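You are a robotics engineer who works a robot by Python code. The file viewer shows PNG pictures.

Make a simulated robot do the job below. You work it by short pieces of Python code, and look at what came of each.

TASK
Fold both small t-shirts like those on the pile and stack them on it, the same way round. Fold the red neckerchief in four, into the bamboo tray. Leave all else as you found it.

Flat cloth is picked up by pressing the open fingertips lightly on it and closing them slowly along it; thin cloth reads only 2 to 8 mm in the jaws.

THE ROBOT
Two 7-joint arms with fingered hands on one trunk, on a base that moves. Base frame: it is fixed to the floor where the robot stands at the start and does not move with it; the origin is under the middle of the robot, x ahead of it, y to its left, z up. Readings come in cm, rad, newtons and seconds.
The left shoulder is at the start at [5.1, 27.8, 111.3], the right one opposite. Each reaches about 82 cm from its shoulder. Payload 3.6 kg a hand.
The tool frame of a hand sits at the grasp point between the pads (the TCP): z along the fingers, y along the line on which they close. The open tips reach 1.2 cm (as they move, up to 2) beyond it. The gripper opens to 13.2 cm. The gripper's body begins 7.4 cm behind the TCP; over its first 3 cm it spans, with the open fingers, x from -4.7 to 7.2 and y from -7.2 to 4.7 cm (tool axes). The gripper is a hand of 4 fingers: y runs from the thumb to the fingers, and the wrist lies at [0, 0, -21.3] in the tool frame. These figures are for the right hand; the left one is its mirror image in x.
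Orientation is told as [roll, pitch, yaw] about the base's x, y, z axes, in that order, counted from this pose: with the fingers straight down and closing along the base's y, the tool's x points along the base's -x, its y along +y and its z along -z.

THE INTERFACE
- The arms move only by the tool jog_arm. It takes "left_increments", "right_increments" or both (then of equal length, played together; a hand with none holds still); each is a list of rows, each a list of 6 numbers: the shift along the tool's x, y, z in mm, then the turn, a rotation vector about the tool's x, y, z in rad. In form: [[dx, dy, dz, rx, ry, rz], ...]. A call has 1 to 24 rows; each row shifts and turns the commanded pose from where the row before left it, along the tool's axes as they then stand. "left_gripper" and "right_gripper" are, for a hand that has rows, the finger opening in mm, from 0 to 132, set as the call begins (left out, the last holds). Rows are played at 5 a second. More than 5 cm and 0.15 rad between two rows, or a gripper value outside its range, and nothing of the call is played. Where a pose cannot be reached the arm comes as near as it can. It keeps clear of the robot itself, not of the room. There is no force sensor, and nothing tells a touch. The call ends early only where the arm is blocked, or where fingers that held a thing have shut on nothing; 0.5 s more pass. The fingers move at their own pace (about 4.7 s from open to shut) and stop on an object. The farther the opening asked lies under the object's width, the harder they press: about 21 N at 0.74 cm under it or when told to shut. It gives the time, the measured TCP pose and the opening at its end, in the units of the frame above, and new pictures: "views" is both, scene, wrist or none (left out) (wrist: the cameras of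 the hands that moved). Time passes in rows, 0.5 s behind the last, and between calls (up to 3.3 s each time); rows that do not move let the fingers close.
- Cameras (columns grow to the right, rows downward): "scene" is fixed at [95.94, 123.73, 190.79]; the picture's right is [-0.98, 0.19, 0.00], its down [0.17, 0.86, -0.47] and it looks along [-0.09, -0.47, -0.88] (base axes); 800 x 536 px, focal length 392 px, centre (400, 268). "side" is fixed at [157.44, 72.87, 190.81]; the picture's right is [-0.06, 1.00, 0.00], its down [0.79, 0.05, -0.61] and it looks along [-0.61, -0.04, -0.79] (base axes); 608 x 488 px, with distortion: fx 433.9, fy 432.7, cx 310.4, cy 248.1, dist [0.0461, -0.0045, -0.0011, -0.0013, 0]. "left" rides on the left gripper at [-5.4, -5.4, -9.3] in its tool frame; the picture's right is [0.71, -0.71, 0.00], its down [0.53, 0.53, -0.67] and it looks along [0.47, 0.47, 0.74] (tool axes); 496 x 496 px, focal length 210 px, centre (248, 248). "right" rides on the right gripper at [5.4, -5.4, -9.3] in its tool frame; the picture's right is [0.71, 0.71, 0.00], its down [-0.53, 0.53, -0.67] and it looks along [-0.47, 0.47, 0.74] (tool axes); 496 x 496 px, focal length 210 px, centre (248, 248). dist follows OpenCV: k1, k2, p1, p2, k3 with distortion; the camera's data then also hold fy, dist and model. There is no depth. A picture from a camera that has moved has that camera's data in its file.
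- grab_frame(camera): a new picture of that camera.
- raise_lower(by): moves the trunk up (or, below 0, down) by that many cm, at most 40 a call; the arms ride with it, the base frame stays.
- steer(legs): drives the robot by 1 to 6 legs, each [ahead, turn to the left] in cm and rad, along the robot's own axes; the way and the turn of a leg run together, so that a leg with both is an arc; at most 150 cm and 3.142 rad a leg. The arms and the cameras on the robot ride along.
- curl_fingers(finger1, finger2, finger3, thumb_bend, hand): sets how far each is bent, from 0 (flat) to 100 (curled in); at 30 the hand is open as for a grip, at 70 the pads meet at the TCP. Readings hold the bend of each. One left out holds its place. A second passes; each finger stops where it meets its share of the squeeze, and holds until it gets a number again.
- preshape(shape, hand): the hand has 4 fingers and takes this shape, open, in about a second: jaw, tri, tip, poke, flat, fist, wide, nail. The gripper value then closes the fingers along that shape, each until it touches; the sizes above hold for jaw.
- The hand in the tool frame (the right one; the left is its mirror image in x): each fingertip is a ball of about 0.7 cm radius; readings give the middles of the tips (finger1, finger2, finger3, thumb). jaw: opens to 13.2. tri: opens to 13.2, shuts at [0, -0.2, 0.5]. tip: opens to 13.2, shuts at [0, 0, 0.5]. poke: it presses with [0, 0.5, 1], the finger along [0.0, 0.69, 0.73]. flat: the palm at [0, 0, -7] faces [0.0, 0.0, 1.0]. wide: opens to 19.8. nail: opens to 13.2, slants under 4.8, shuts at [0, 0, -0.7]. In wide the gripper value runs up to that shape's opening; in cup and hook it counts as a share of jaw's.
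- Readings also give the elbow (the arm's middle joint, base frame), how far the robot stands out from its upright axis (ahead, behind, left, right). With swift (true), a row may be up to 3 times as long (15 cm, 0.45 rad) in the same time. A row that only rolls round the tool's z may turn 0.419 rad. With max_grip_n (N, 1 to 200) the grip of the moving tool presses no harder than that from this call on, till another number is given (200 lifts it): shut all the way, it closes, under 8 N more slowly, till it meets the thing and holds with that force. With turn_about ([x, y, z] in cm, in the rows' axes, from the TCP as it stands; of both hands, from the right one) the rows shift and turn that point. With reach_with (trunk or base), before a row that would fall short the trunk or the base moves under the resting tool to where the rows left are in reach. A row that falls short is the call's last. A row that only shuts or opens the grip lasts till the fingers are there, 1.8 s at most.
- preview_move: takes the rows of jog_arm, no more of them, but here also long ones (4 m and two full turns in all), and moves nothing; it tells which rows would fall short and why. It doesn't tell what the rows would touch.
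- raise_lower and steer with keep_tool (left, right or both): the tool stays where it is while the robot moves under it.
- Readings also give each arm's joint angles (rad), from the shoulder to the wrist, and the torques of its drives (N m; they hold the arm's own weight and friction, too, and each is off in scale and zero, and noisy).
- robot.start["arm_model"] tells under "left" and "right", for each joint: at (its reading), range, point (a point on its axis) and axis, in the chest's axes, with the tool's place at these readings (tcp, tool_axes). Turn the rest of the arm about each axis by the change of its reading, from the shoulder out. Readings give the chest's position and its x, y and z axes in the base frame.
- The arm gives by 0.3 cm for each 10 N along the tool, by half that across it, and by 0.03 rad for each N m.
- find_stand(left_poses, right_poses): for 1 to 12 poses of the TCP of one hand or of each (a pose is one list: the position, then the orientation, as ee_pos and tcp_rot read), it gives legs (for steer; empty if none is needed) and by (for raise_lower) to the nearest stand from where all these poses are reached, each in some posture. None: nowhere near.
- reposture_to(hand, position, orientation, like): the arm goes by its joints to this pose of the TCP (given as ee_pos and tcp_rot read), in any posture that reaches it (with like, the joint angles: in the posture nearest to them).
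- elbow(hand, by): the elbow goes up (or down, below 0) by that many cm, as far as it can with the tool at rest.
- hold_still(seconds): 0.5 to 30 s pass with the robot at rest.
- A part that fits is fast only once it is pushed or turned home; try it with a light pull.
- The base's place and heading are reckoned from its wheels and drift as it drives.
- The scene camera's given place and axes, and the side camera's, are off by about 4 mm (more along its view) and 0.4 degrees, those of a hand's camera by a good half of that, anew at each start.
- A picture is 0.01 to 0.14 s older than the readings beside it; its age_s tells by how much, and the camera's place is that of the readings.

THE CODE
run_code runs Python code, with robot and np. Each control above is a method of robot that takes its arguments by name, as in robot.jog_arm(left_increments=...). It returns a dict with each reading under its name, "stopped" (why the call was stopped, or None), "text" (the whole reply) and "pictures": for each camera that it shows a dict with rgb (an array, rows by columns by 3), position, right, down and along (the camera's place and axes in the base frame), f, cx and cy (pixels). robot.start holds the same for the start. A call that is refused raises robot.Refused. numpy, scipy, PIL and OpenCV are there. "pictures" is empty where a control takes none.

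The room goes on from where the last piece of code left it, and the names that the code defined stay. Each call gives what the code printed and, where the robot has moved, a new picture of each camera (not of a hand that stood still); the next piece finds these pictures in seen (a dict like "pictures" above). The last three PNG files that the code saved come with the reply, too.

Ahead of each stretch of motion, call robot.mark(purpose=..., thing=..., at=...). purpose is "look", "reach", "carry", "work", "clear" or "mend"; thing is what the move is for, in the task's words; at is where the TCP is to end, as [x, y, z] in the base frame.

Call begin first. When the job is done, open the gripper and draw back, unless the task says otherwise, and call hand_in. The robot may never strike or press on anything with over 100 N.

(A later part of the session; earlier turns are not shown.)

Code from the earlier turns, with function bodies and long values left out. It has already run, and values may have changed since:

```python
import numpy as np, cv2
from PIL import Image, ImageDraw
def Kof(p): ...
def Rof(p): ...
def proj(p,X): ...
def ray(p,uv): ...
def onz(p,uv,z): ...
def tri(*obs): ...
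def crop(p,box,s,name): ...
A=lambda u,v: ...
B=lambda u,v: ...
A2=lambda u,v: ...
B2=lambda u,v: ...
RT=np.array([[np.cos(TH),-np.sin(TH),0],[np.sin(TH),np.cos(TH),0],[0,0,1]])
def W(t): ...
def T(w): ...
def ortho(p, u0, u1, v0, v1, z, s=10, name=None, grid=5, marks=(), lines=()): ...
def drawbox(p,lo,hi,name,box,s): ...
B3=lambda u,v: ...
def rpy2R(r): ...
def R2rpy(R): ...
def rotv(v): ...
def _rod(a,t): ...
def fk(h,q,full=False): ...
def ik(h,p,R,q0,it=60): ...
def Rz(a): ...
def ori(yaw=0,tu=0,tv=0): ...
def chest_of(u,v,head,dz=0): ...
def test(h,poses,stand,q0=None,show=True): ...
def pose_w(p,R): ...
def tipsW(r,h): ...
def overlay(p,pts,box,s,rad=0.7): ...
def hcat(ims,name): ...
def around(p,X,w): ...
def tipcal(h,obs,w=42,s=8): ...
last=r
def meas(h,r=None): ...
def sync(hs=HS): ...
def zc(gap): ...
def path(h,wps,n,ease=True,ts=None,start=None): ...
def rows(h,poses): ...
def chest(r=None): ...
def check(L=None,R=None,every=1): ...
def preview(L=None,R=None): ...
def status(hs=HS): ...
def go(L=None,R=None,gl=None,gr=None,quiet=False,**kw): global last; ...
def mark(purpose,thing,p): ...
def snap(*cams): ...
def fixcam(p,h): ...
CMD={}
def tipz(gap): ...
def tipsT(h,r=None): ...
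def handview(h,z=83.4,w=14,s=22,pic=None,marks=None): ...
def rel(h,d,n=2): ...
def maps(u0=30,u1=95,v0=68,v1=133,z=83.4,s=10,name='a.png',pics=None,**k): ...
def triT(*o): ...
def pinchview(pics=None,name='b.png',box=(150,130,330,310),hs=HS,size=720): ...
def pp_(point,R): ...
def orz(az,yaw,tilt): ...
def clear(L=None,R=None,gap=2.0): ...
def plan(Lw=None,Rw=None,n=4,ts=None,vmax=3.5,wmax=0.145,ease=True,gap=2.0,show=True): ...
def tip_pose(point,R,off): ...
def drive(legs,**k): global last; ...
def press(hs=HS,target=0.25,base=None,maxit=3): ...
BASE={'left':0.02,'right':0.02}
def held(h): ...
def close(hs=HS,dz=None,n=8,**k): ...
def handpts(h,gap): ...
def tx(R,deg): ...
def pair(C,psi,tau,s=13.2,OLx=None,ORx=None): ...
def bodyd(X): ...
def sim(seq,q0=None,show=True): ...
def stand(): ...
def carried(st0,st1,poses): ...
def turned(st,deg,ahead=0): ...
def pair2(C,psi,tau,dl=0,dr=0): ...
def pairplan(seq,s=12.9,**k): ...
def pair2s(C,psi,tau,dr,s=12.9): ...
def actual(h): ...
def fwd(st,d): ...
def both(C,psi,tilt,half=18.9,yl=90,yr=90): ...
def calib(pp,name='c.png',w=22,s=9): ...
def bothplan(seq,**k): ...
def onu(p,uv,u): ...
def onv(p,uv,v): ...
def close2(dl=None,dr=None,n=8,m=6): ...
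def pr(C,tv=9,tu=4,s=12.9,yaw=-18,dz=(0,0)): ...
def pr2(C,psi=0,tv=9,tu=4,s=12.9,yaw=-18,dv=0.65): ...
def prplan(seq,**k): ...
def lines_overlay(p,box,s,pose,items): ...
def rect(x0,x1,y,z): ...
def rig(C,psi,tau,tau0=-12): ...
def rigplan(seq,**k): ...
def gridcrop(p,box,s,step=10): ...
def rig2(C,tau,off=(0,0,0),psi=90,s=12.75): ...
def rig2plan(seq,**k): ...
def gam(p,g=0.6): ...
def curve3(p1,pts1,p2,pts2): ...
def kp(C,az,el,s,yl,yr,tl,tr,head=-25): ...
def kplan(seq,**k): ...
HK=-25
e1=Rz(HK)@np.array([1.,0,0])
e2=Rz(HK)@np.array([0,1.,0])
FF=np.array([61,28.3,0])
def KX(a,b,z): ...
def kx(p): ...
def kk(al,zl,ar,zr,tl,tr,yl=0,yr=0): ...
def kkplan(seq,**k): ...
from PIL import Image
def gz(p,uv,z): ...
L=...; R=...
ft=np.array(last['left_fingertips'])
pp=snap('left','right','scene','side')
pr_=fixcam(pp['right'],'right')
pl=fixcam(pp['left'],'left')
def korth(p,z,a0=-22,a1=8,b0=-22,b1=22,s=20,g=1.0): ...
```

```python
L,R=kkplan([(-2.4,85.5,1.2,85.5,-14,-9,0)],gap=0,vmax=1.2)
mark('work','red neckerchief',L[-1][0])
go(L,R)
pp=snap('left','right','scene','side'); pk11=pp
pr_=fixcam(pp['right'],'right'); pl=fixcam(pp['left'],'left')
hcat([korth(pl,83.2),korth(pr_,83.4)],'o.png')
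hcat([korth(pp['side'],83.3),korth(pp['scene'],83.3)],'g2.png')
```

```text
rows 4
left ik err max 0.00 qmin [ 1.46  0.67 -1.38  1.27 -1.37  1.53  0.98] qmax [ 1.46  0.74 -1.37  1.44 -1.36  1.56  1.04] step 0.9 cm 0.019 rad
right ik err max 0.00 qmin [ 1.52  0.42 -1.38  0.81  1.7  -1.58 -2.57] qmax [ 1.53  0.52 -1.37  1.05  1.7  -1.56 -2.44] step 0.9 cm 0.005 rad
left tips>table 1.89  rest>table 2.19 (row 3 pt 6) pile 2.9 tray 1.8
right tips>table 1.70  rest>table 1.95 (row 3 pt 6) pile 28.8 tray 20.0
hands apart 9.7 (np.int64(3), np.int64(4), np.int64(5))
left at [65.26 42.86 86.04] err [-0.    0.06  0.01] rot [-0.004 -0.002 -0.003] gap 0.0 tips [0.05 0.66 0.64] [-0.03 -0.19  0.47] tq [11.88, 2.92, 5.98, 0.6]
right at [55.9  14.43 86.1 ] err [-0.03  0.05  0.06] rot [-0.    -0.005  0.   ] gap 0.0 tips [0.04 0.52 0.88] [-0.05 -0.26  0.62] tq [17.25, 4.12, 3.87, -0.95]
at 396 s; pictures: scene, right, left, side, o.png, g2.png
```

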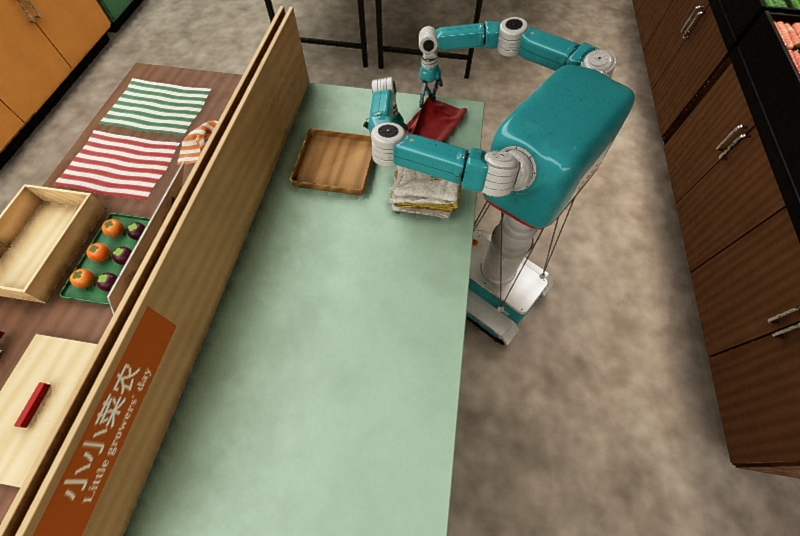

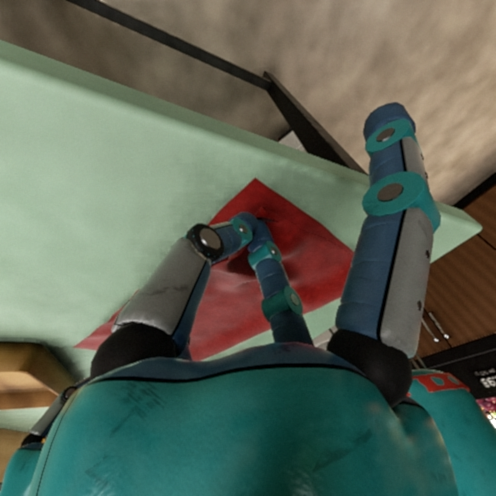

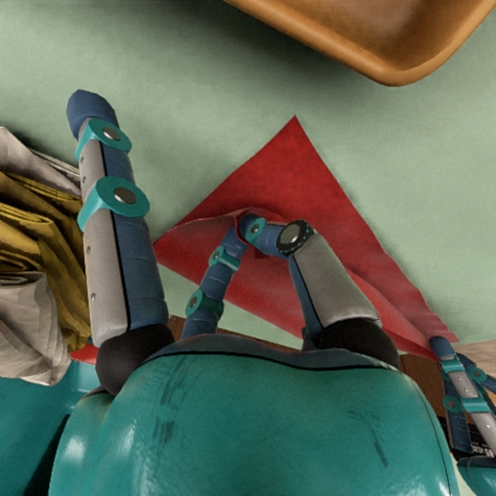

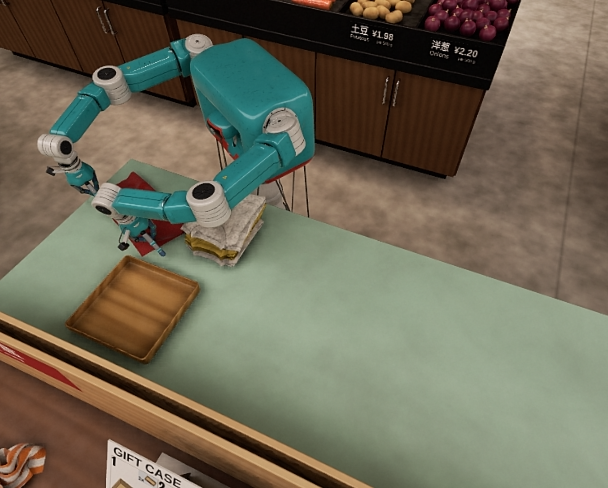

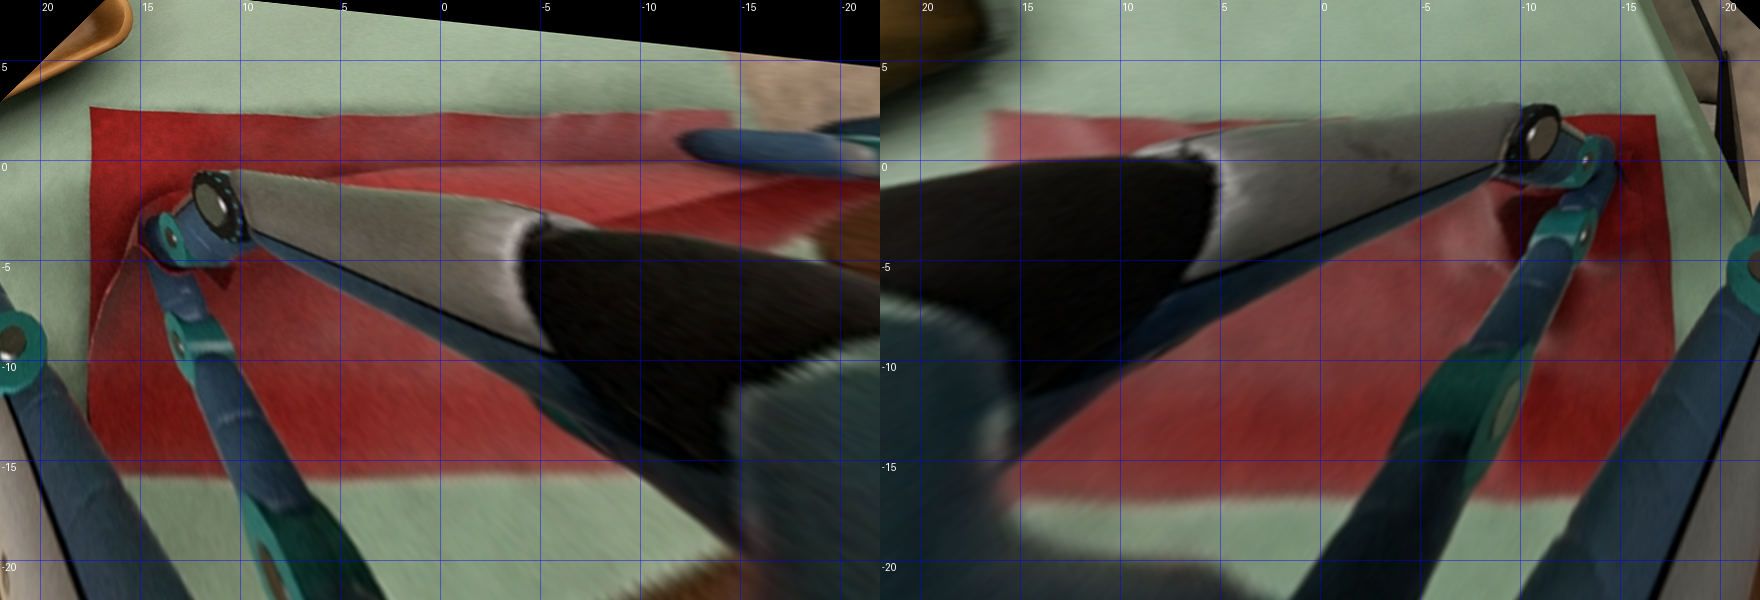

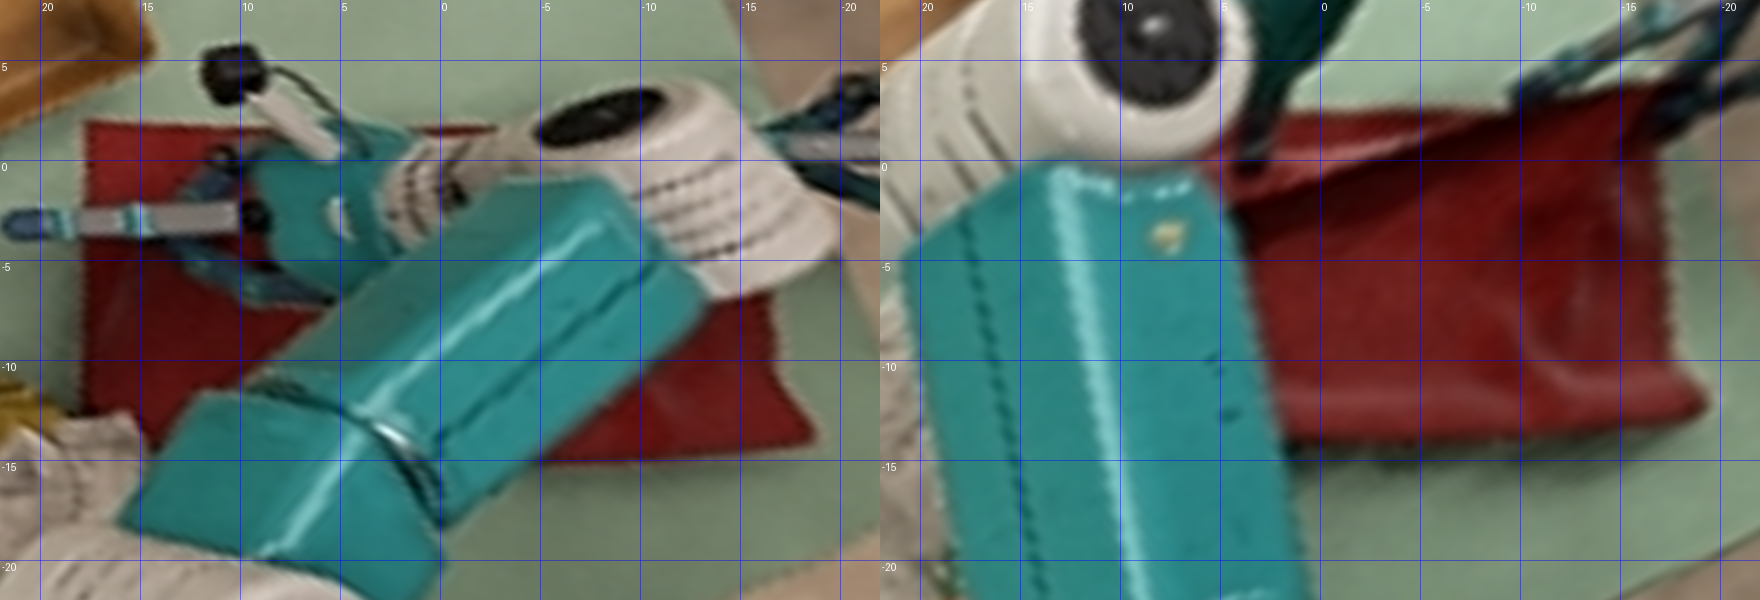

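```python
def rel_open(h,g,n=5,up=0.0):
    p,Rm=CMD[h]; d=Rm[:,1]*(g/20)*0.85+np.array([0,0,up]); d[2]=up
    return [(p+d*min(1,(i+1)/(n-1)),Rm) for i in range(n)]
L=rel_open('left',36,6,0.2);R=rel_open('right',36,6,0.2)
print(kx(L[-1][0]),kx(R[-1][0])); clear(L,R,3.6)
mark('clear','red neckerchief',L[-1][0])
go(L,R,gl=36,gr=36)
pp=snap('left','right','scene','side'); pk12=pp
pr_=fixcam(pp['right'],'right'); pl=fixcam(pp['left'],'left')
hcat([korth(pl,83.2),korth(pr_,83.4)],'o.png')
hcat([korth(pp['side'],83.3),korth(pp['scene'],83.3)],'g2.png')
```

```text
[-3.8 15.  86.2] [ -0.2 -14.8  86.2]
left tips>table 1.50  rest>table 2.23 (row 0 pt 6) pile 3.3 tray 1.8
right tips>table 1.46  rest>table 1.99 (row 0 pt 6) pile 29.1 tray 20.1
hands apart 9.7 (np.int64(4), np.int64(4), np.int64(5))
left at [63.94 43.43 86.27] err [ 0.03 -0.    0.04] rot [-0.006 -0.003 -0.004] gap 3.64 tips [0.04 2.49 0.48] [-0.04 -2.51  0.46] tq [11.27, 2.36, 5.96, 0.4]
right at [54.57 15.1  86.26] err [0.01 0.07 0.02] rot [-0.001 -0.007  0.   ] gap 3.67 tips [0.01 2.47 0.45] [-0.01 -2.51  0.51] tq [16.94, 3.12, 4.87, -1.39]
at 397 s; pictures: scene, right, left, side, o.png, g2.png
```

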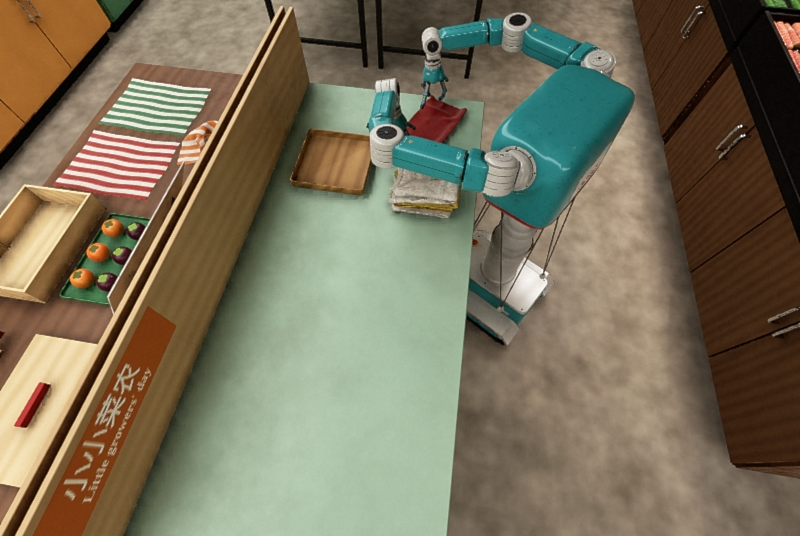

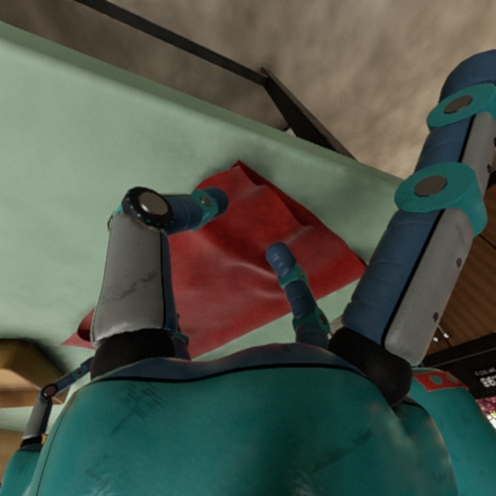

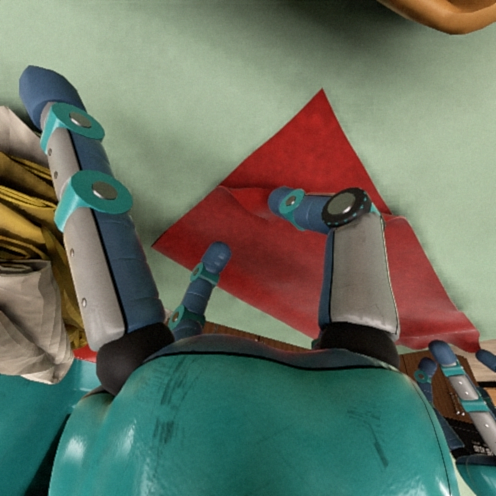

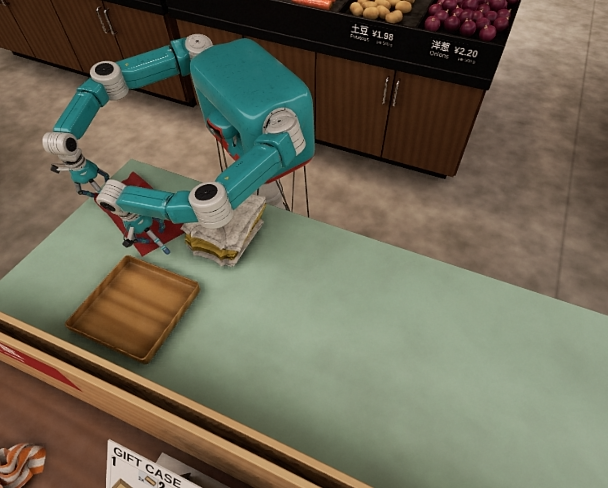

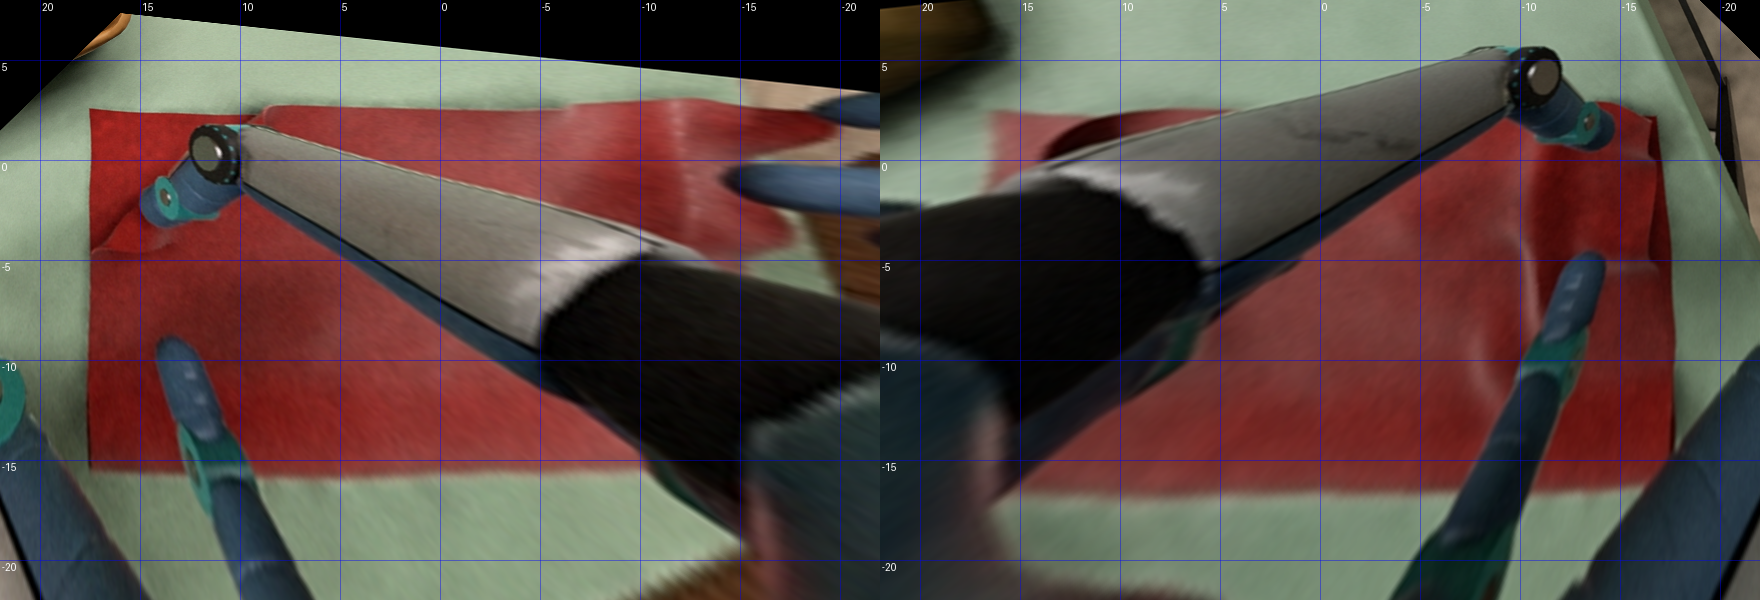

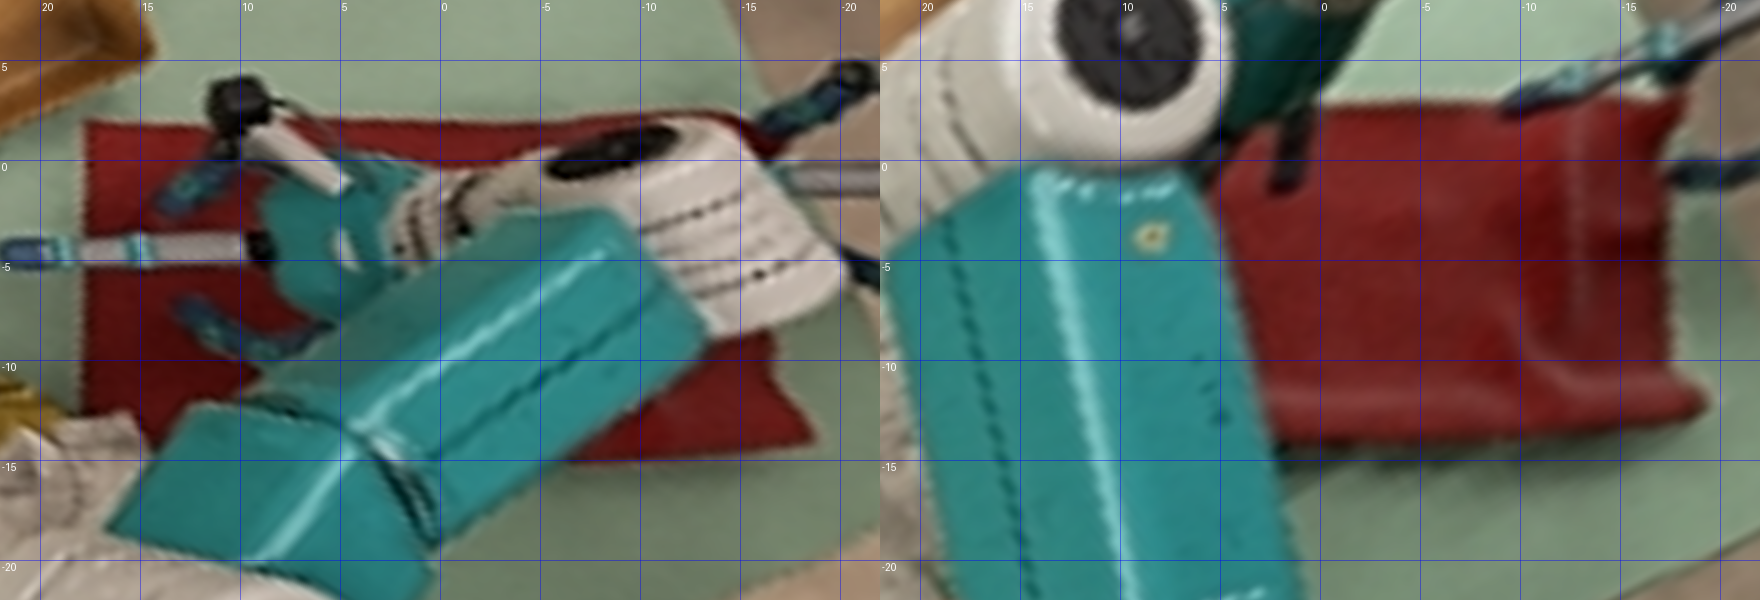

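```python
def gm(p,g): return dict(p,rgb=(255*(p['rgb']/255.)**g).astype(np.uint8))
def enh(p,lo=40,hi=200):
    r=p['rgb'].astype(float); x=np.clip((r-np.array([lo,0,0]))/np.array([hi-lo,130,130]),0,1)**0.8
    return dict(p,rgb=(255*x).astype(np.uint8))
hcat([gridcrop(enh(pp['left']),(140,80,440,330),4,20)],'g.png')
hcat([gridcrop(enh(pp['right']),(50,290,130,360),9,10),gridcrop(enh(pp['right']),(160,140,380,320),4,20)],'g2.png')
```

```text
at 397 s; pictures: g.png, g2.png
```

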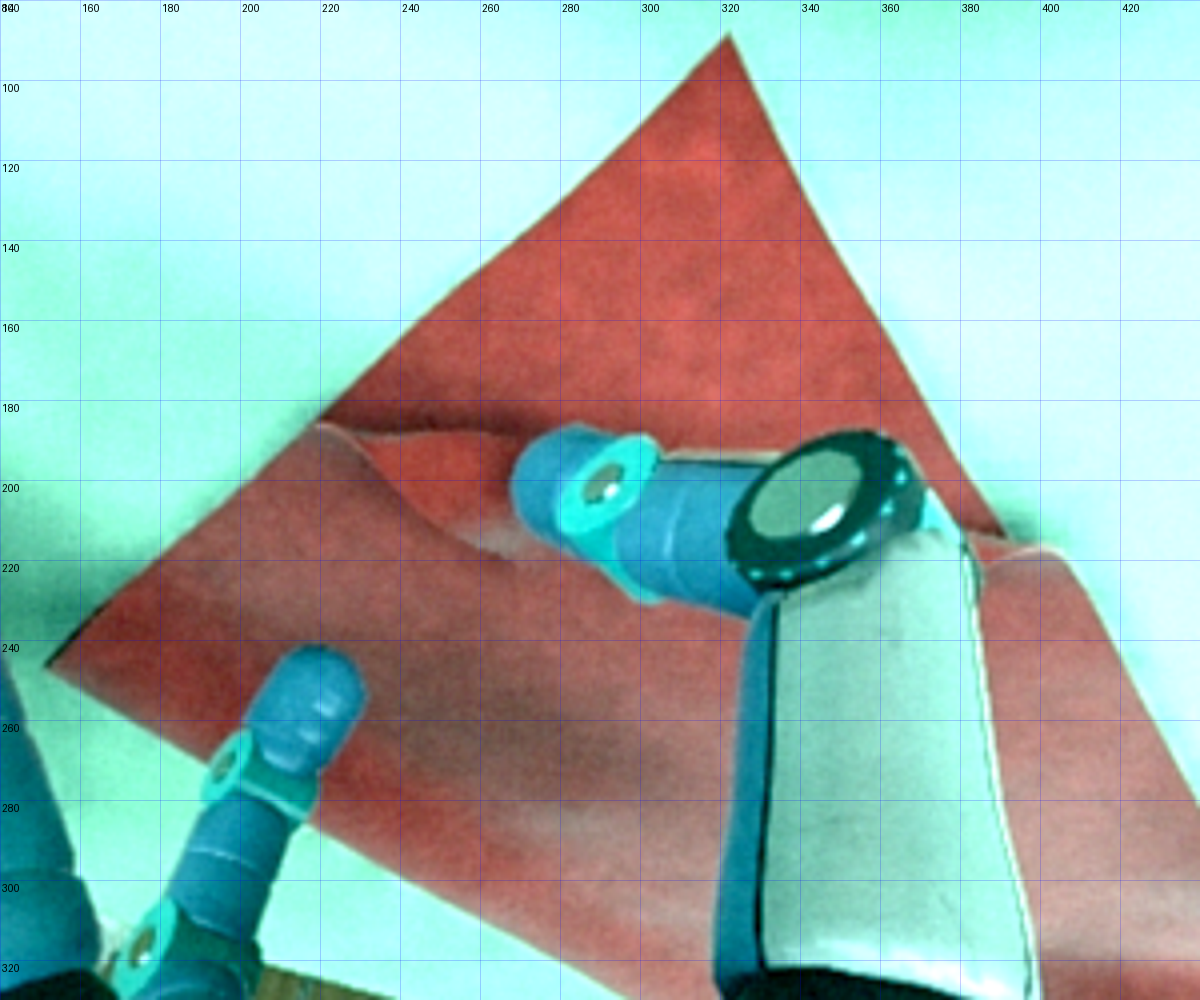

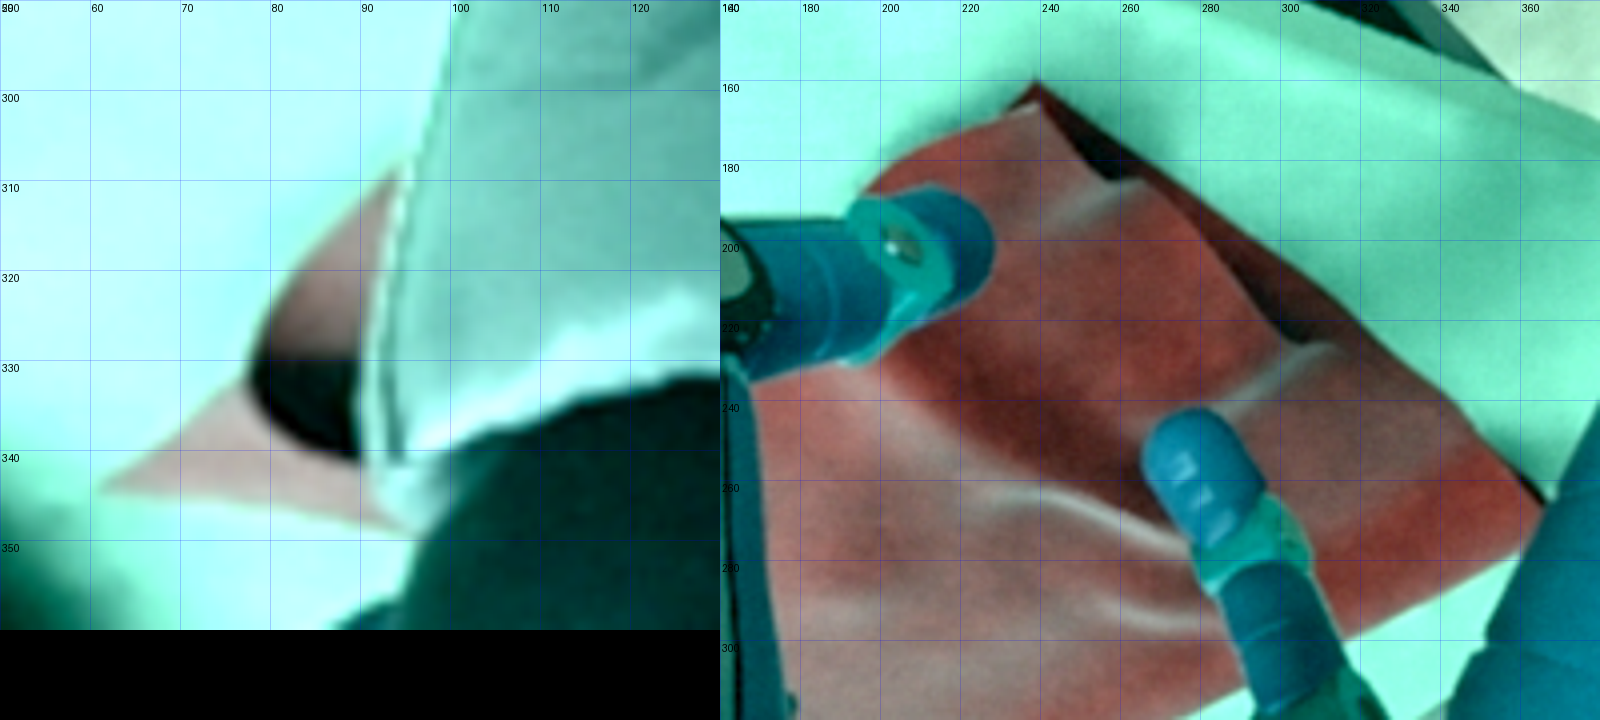

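```python
s0=stand(); print(np.round(s0,1))
CK=KX(-6.3,0.2,0)
def cz(C,z): return np.array([C[0],C[1],z])
s1=turned(s0,31.3); print(np.round(s1,1))
def P2(C,z,psi,tv,tu=3,**k): return pr2(cz(C,z),psi,tv,tu,dv=0,**k)
seq=[(s0,CMD['left'],CMD['right']),
 (s0,pp_(KX(-2,10,93),Rz(HK)@ori(50,-6)),pp_(KX(-6,-10,93),Rz(HK)@ori(50,0))),
 (s0,*P2(CK,89,HK,0)),(s0,*P2(CK,83.3,HK,0)),(s0,*P2(CK,103,HK,0)),
 (s0,*P2((58,31),108,20,-10)),(s0,*P2((61,26),110,58.7,-30)),
 (s1,*P2((70,53),112,90,-50)),(s1,*P2((85,53),107,90,-70)),(s1,*P2((94,53),100.5,90,-75)),(s1,*P2((86,53),93,90,-50)),(s1,*P2((78,53),86.5,90,-28))]
q=sim(seq)
```

```text
[ 13.9  54.9 -31.3   0.4]
[13.3 52.6 -0.   0.4]
[ 14.  55. -31.   0.] l e0.0 body21.8 [ 1.6  0.6 -1.3  1.3 -1.4  1.6  0.4] | r e0.0 body20.9 [ 1.7  0.7 -1.4  1.5  1.7 -1.5 -1.4] arms 10.0
[ 14.  55. -31.   0.] l e0.0 body17.9 [ 1.6  0.3 -1.3  0.9 -1.5  1.6 -0.8] | r e0.0 body14.8 [ 1.7  0.4 -1.5  1.6  1.6 -1.4  0.2] arms 2.2
[ 14.  55. -31.   0.] l e0.0 body17.7 [ 1.5  0.2 -1.4  0.9 -1.6  1.5 -0.8] | r e0.0 body14.8 [ 1.6  0.4 -1.5  1.6  1.5 -1.3  0.2] arms 2.0
[ 14.  55. -31.   0.] l e0.0 body16.2 [ 1.9  0.3 -1.2  0.8 -1.4  1.8 -0.9] | r e0.0 body13.3 [ 1.9  0.5 -1.3  1.6  1.9 -1.6  0.1] arms 1.6
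[ 14.  55. -31.   0.] l e0.0 body16.7 [ 1.8  0.6 -1.1  1.2 -1.3  1.7 -0. ] | r e0.0 body13.9 [ 2.   0.5 -1.3  1.4  1.8 -1.8 -0.8] arms 2.4
[ 14.  55. -31.   0.] l e0.0 body20.1 [ 1.8  0.8 -1.2  1.6 -1.6  1.4  0.9] | r e0.0 body16.9 [ 2.   0.6 -1.3  1.5  1.5 -1.6 -1.6] arms 3.3
[13. 53. -0.  0.] l e0.0 body18.6 [ 1.8  0.9 -1.2  1.8 -2.   1.2  1.1] | r e0.0 body16.8 [ 2.   0.6 -1.4  1.6  1.2 -1.6 -1.4] arms 3.4
[13. 53. -0.  0.] l e0.0 body19.9 [ 1.6  0.7 -1.3  1.4 -2.5  0.7  1.2] | r e0.0 body16.7 [ 1.9  0.4 -1.7  1.1  0.7 -1.3 -1.4] arms 3.6
[13. 53. -0.  0.] l e0.0 body19.9 [ 1.5  0.4 -1.3  0.8 -2.6  0.3  1.1] | r e1.8 body12.7 [ 1.7  0.  -2.   0.4  0.8 -0.8 -1.5] arms 3.5
[13. 53. -0.  0.] l e0.0 body20.3 [ 1.6  0.5 -1.5  1.1 -2.1  0.7  0.9] | r e0.8 body13.7 [ 1.8  0.2 -1.8  0.8  1.2 -1.  -1.6] arms 3.6
[13. 53. -0.  0.] l e0.0 body21.0 [ 1.6  0.5 -1.5  1.2 -1.8  0.9  0.7] | r e0.0 body16.9 [ 1.7  0.3 -1.7  1.   1.4 -1.1 -1.7] arms 3.9
at 397 s; pictures: none, as the robot has not moved
```

```python
def rk(C,psi,tau,tu=3,s=12.9,yaw=-18,dv=0.0):
    M=Rz(psi)@rotv([-np.radians(tau),0,0]); C=np.array(C,float)
    return tuple((C+M@p,M@R_) for p,R_ in pr2((0,0,0),0,0,tu,s,yaw,dv))
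def rkplan(seq,**k):
    P_=[rk(*a) for a in seq]; return plan([p[0] for p in P_],[p[1] for p in P_],**k)
hl,hr=rk(cz(CK,88.5),HK,0,dv=-0.4)
L,R=plan([pp_(KX(-3.2,13.2,90.5),Rz(HK)@ori(78,-10)),pp_(KX(0.3,6.5,91.5),Rz(HK)@ori(25,-4)),hl],
         [pp_(KX(-2.5,-13.5,90),Rz(HK)@ori(78,-5)),pp_(KX(-12,-8,91),Rz(HK)@ori(25,1)),hr],ts=[1,2.6,4],gap=3.6,vmax=3.0)
t=robot.preview_move(left_increments=rows('left',L),right_increments=rows('right',R)); print(t['text'][:100])
for (p,Rm),(p2,R2) in zip(L,R):
    a_=handpts('left',3.6);b_=handpts('right',3.6)
    d=np.linalg.norm((p+a_[:,:3]@Rm.T)[:,None]-(p2+b_[:,:3]@R2.T)[None],axis=-1)-a_[:,3][:,None]-b_[:,3][None]
    print(kx(p),kx(p2),d.min().round(1),np.unravel_index(d.argmin(),d.shape))
```

```text
rows 21
left ik err max 0.02 qmin [ 1.47  0.26 -1.37  0.9  -1.52  1.55 -0.83] qmax [ 1.62  0.72 -1.31  1.4  -1.35  1.6   1.02] step 1.3 cm 0.138 rad
right ik err max 0.02 qmin [ 1.54  0.44 -1.47  0.99  1.61 -1.56 -2.45] qmax [ 1.69  0.71 -1.38  1.78  1.73 -1.39  0.18] step 2.0 cm 0.138 rad
left tips>table 2.37  rest>table 3.06 (row 0 pt 7) pile 3.5 tray 3.0
right tips>table 2.26  rest>table 2.75 (row 0 pt 7) pile 12.5 tray 19.6
hands apart 1.4 (np.int64(20), np.int64(4), np.int64(2))
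every row is in reach
left fingertips at the last pose, as now bent (base frame): [[70.6, -1.3, 88.7
[-3.7 14.8 86.9] [ -0.3 -14.7  86.9] 9.6 (np.int64(4), np.int64(5))
[-3.7 14.7 87.8] [ -0.5 -14.6  87.6] 9.5 (np.int64(4), np.int64(5))
[-3.6 14.4 88.7] [ -0.8 -14.4  88.5] 9.3 (np.int64(4), np.int64(5))
[-3.5 14.1 89.7] [ -1.2 -14.2  89.3] 8.9 (np.int64(4), np.int64(5))
[-3.3 13.7 90.5] [ -1.7 -13.9  90. ] 8.4 (np.int64(4), np.int64(5))
[-3.1 13.3 91. ] [ -2.4 -13.6  90.5] 7.9 (np.int64(4), np.int64(5))
[-2.9 12.7 91.3] [ -3.2 -13.1  90.8] 8.0 (np.int64(4), np.int64(5))
[-2.4 11.9 91.5] [ -4.6 -12.6  91. ] 8.1 (np.int64(4), np.int64(5))
[-1.9 10.9 91.7] [ -6.2 -11.9  91.2] 7.8 (np.int64(4), np.int64(5))
[-1.3  9.8 91.8] [ -8.  -11.1  91.3] 7.4 (np.int64(4), np.int64(5))
[-0.7  8.6 91.9] [ -9.7 -10.2  91.5] 6.8 (np.int64(4), np.int64(17))
[-0.2  7.5 92. ] [-11.1  -9.2  91.5] 6.4 (np.int64(4), np.int64(17))
[ 0.3  6.5 92. ] [-12.   -8.1  91.5] 6.2 (np.int64(16), np.int64(17))
[ 0.6  5.6 92. ] [-12.5  -6.9  91.5] 6.0 (np.int64(16), np.int64(17))
[ 0.8  4.7 91.7] [-12.8  -5.8  91.3] 5.2 (np.int64(4), np.int64(2))
[ 0.8  3.8 91.3] [-13.1  -4.7  90.9] 4.3 (np.int64(4), np.int64(2))
[ 0.7  3.  90.8] [-13.2  -3.6  90.5] 3.5 (np.int64(4), np.int64(2))
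[ 0.6  2.2 90.3] [-13.2  -2.5  90.1] 2.7 (np.int64(4), np.int64(2))
[ 0.4  1.5 89.9] [-13.1  -1.6  89.7] 2.1 (np.int64(4), np.int64(2))
[ 0.3  0.9 89.4] [-13.   -0.7  89.4] 1.6 (np.int64(4), np.int64(2))
[ 0.2  0.4 89. ] [-12.8   0.   89. ] 1.4 (np.int64(4), np.int64(2))
at 397 s; pictures: scene, side
```

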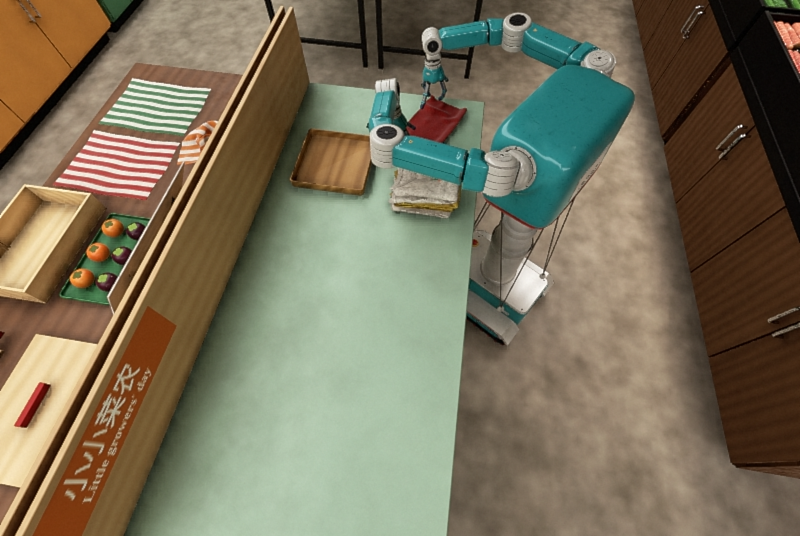

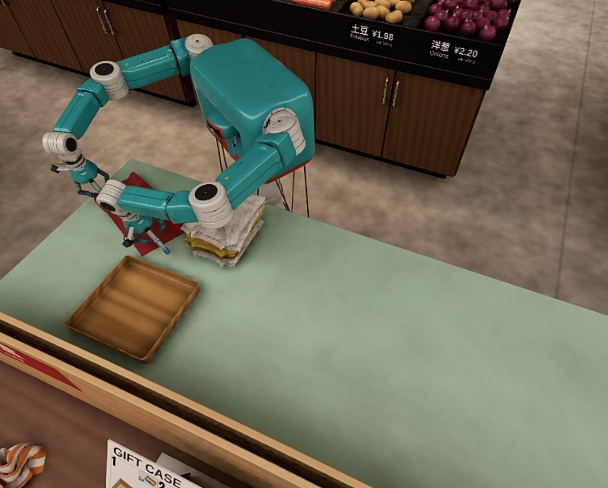

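```python
mark('reach','red neckerchief',L[-1][0])
go(L,R)
pp=snap('left','right','scene','side'); pk13=pp
pr_=fixcam(pp['right'],'right'); pl=fixcam(pp['left'],'left')
hcat([korth(pl,83.2),korth(pr_,83.4)],'o.png')
hcat([korth(pp['side'],83.3),korth(pp['scene'],83.3)],'g2.png')
```

```text
left at [61.23 28.59 89.13] err [-0.09  0.01  0.08] rot [ 0.     0.005 -0.004] gap 3.64 tips [0.04 2.49 0.48] [-0.04 -2.51  0.46] tq [12.04, 3.39, 5.43, 0.95]
right at [49.47 33.8  89.06] err [0.05 0.1  0.01] rot [0. 0. 0.] gap 3.67 tips [0.01 2.47 0.45] [-0.01 -2.51  0.51] tq [13.83, 3.36, 6.34, -1.8]
at 402 s; pictures: scene, right, left, side, o.png, g2.png
```

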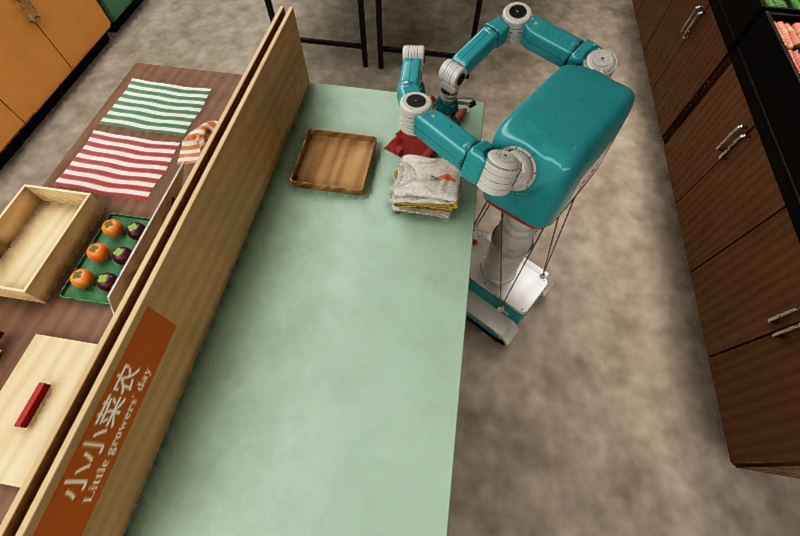

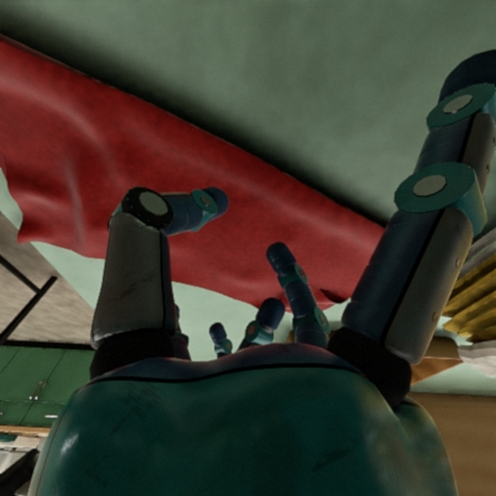

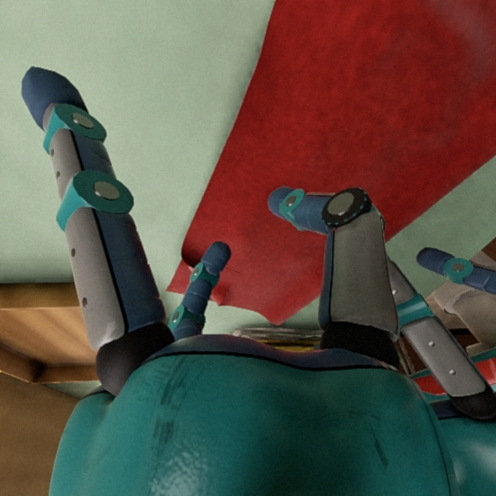

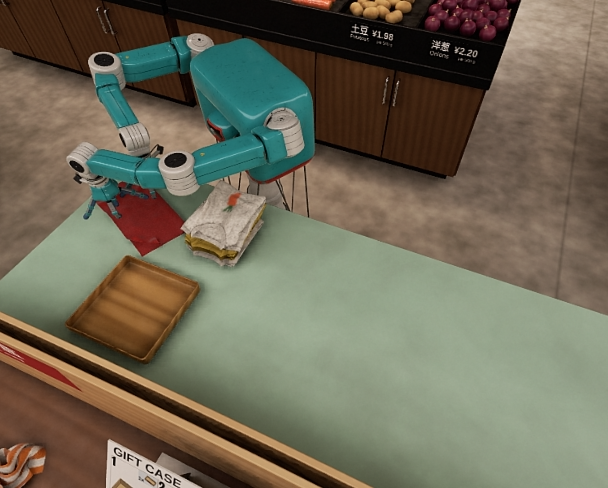

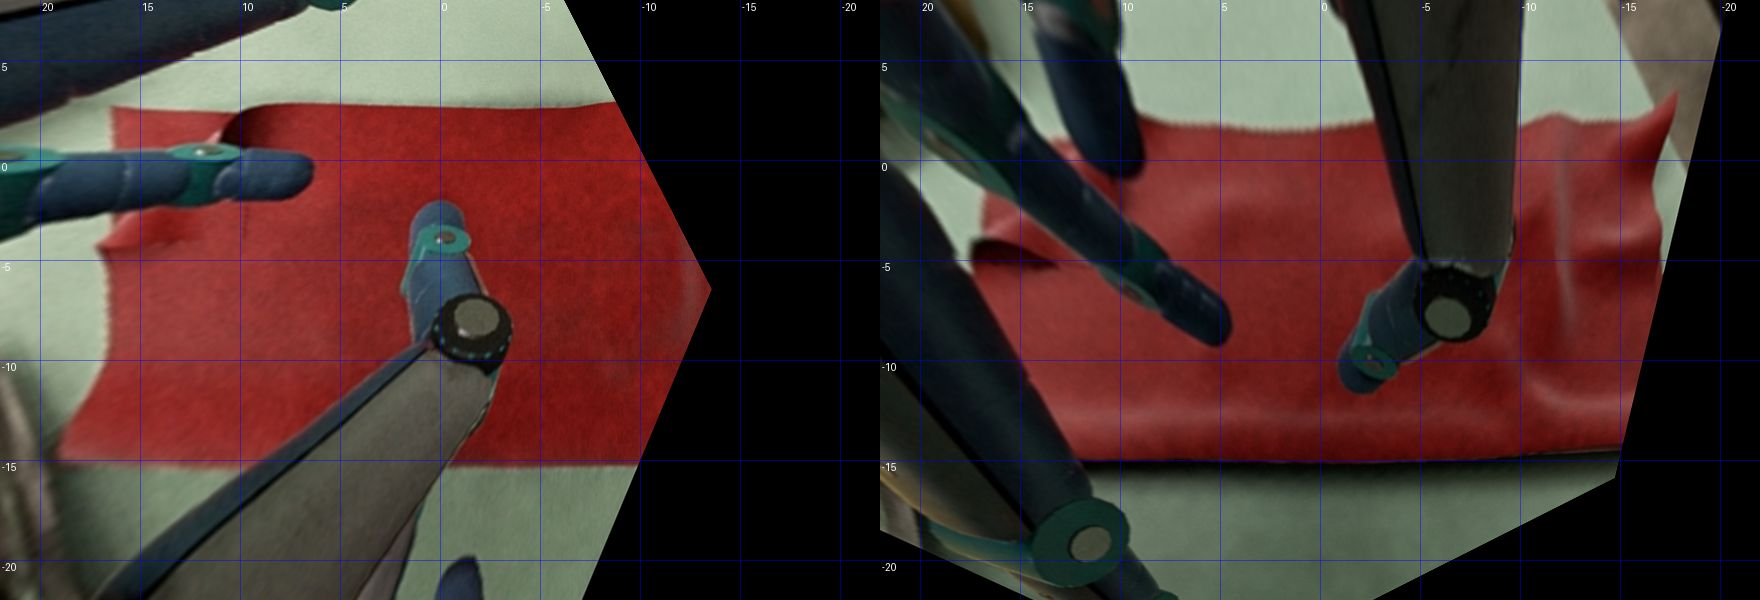

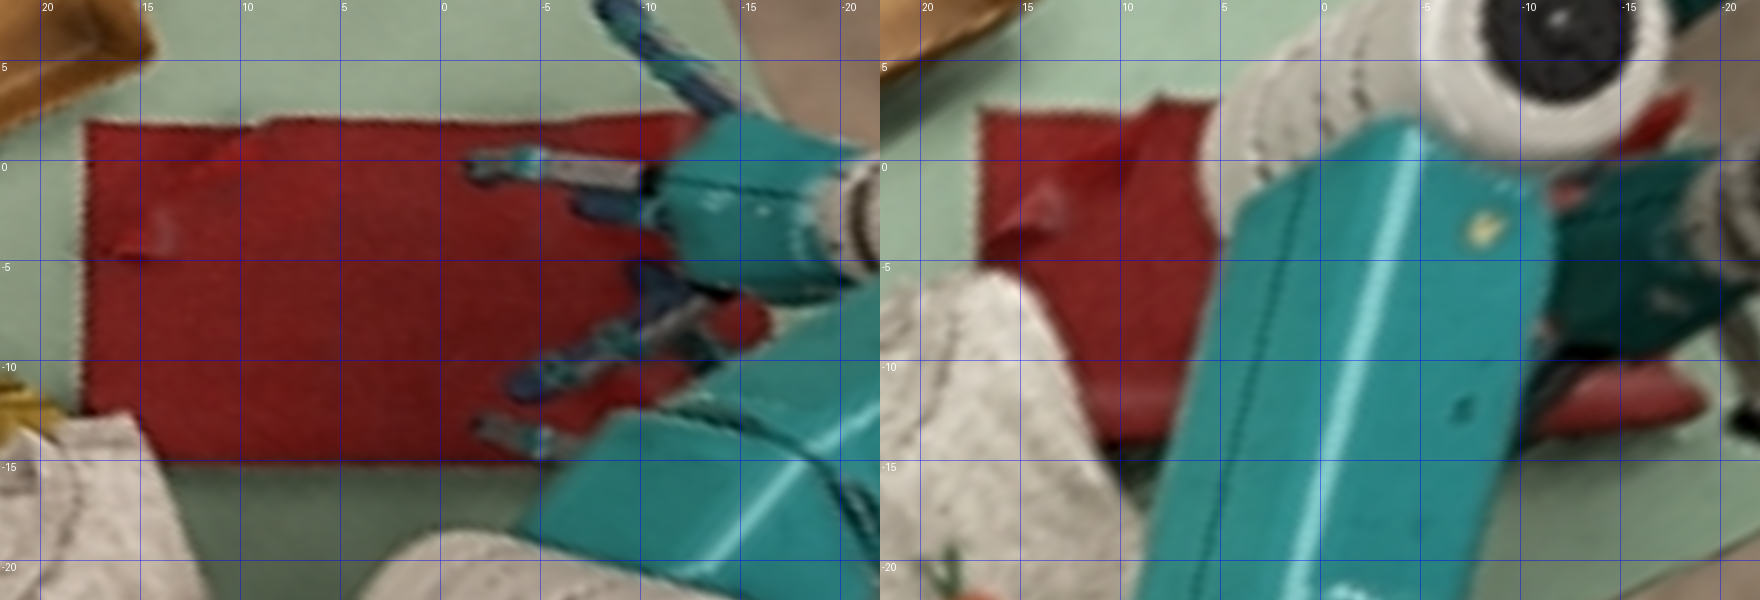

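```python
CK=KX(-6.2,0.2,0)
hl,hr=rk(cz(CK,83.6),HK,0,3,12.8,dv=-0.4)
hl=(hl[0]+[0,0,-0.15],hl[1]); hr=(hr[0]+[0,0,0.05],hr[1])
L,R=plan([hl],[hr],gap=3.6,vmax=1.6)
mark('reach','red neckerchief',L[-1][0])
go(L,R)
print(BASE)
```

```text
rows 4
left ik err max 0.01 qmin [ 1.54  0.22 -1.37  0.85 -1.55  1.48 -0.85] qmax [ 1.6   0.26 -1.34  0.89 -1.52  1.54 -0.83] step 1.5 cm 0.000 rad
right ik err max 0.01 qmin [ 1.61  0.4  -1.52  1.62  1.52 -1.39  0.18] qmax [ 1.67  0.44 -1.47  1.65  1.59 -1.33  0.18] step 1.4 cm 0.000 rad
left tips>table -0.00  rest>table -0.25 (row 3 pt 7) pile 17.7 tray 10.5
right tips>table -0.05  rest>table -0.30 (row 3 pt 6) pile 12.5 tray 19.0
hands apart 1.2 (np.int64(3), np.int64(3), np.int64(5))
left at [61.3  28.61 84.15] err [-0.07  0.05  0.15] rot [ 0.001  0.004 -0.004] gap 3.67 tips [0.02 2.34 0.49] [-0.04 -2.51  0.46] tq [10.63, 2.29, 4.92, 0.95]
right at [49.58 33.75 84.23] err [0.02 0.1  0.03] rot [0. 0. 0.] gap 3.67 tips [0.01 2.47 0.45] [-0.01 -2.51  0.51] tq [14.83, 2.96, 5.6, -1.68]
{'left': 0.02, 'right': 0.02}
at 403 s; pictures: scene, right, left, side
```

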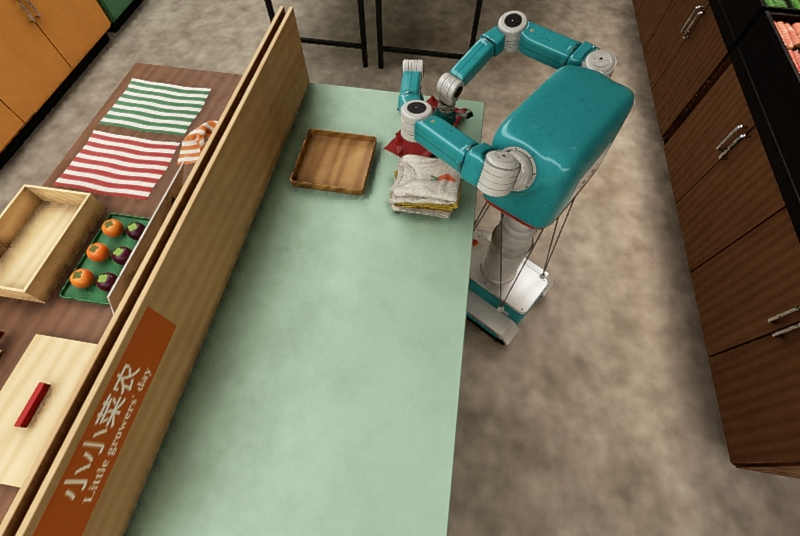

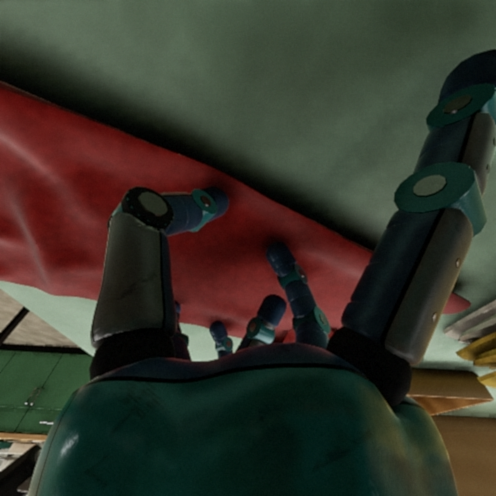

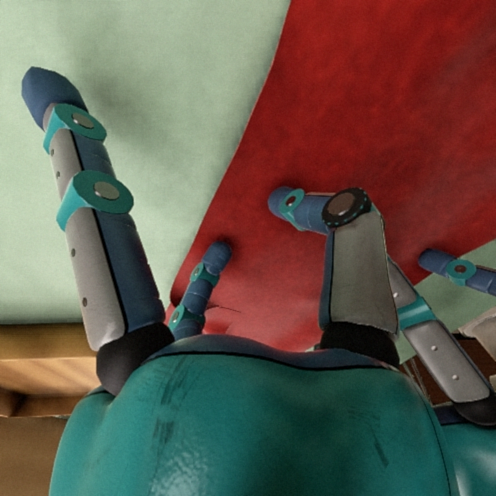

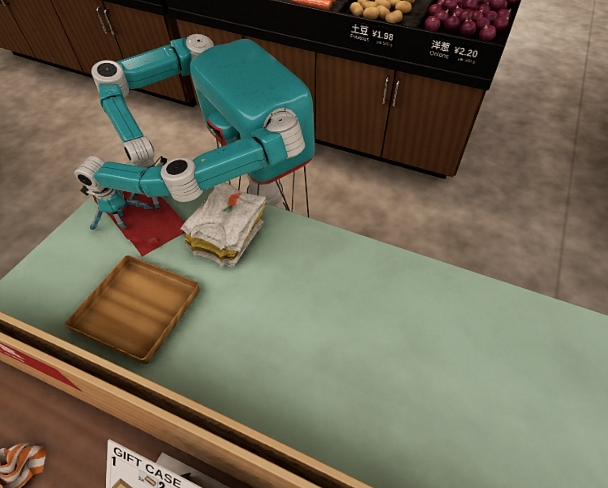

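```python
go(rel('left',(0,0,-0.25),2),rel('right',(0,0,-0.45),2))
```

```text
left at [61.3  28.56 84.12] err [-0.07 -0.    0.37] rot [ 0.002  0.001 -0.002] gap 3.67 tips [0.02 2.34 0.49] [-0.04 -2.51  0.46] tq [9.31, 1.42, 3.55, 0.53]
right at [49.56 33.74 84.16] err [-0.    0.1   0.41] rot [ 0.    -0.003  0.   ] gap 3.74 tips [0.03 2.45 0.53] [-0.01 -2.51  0.51] tq [12.34, 1.31, 3.78, -0.72]
at 404 s; pictures: scene, side
```

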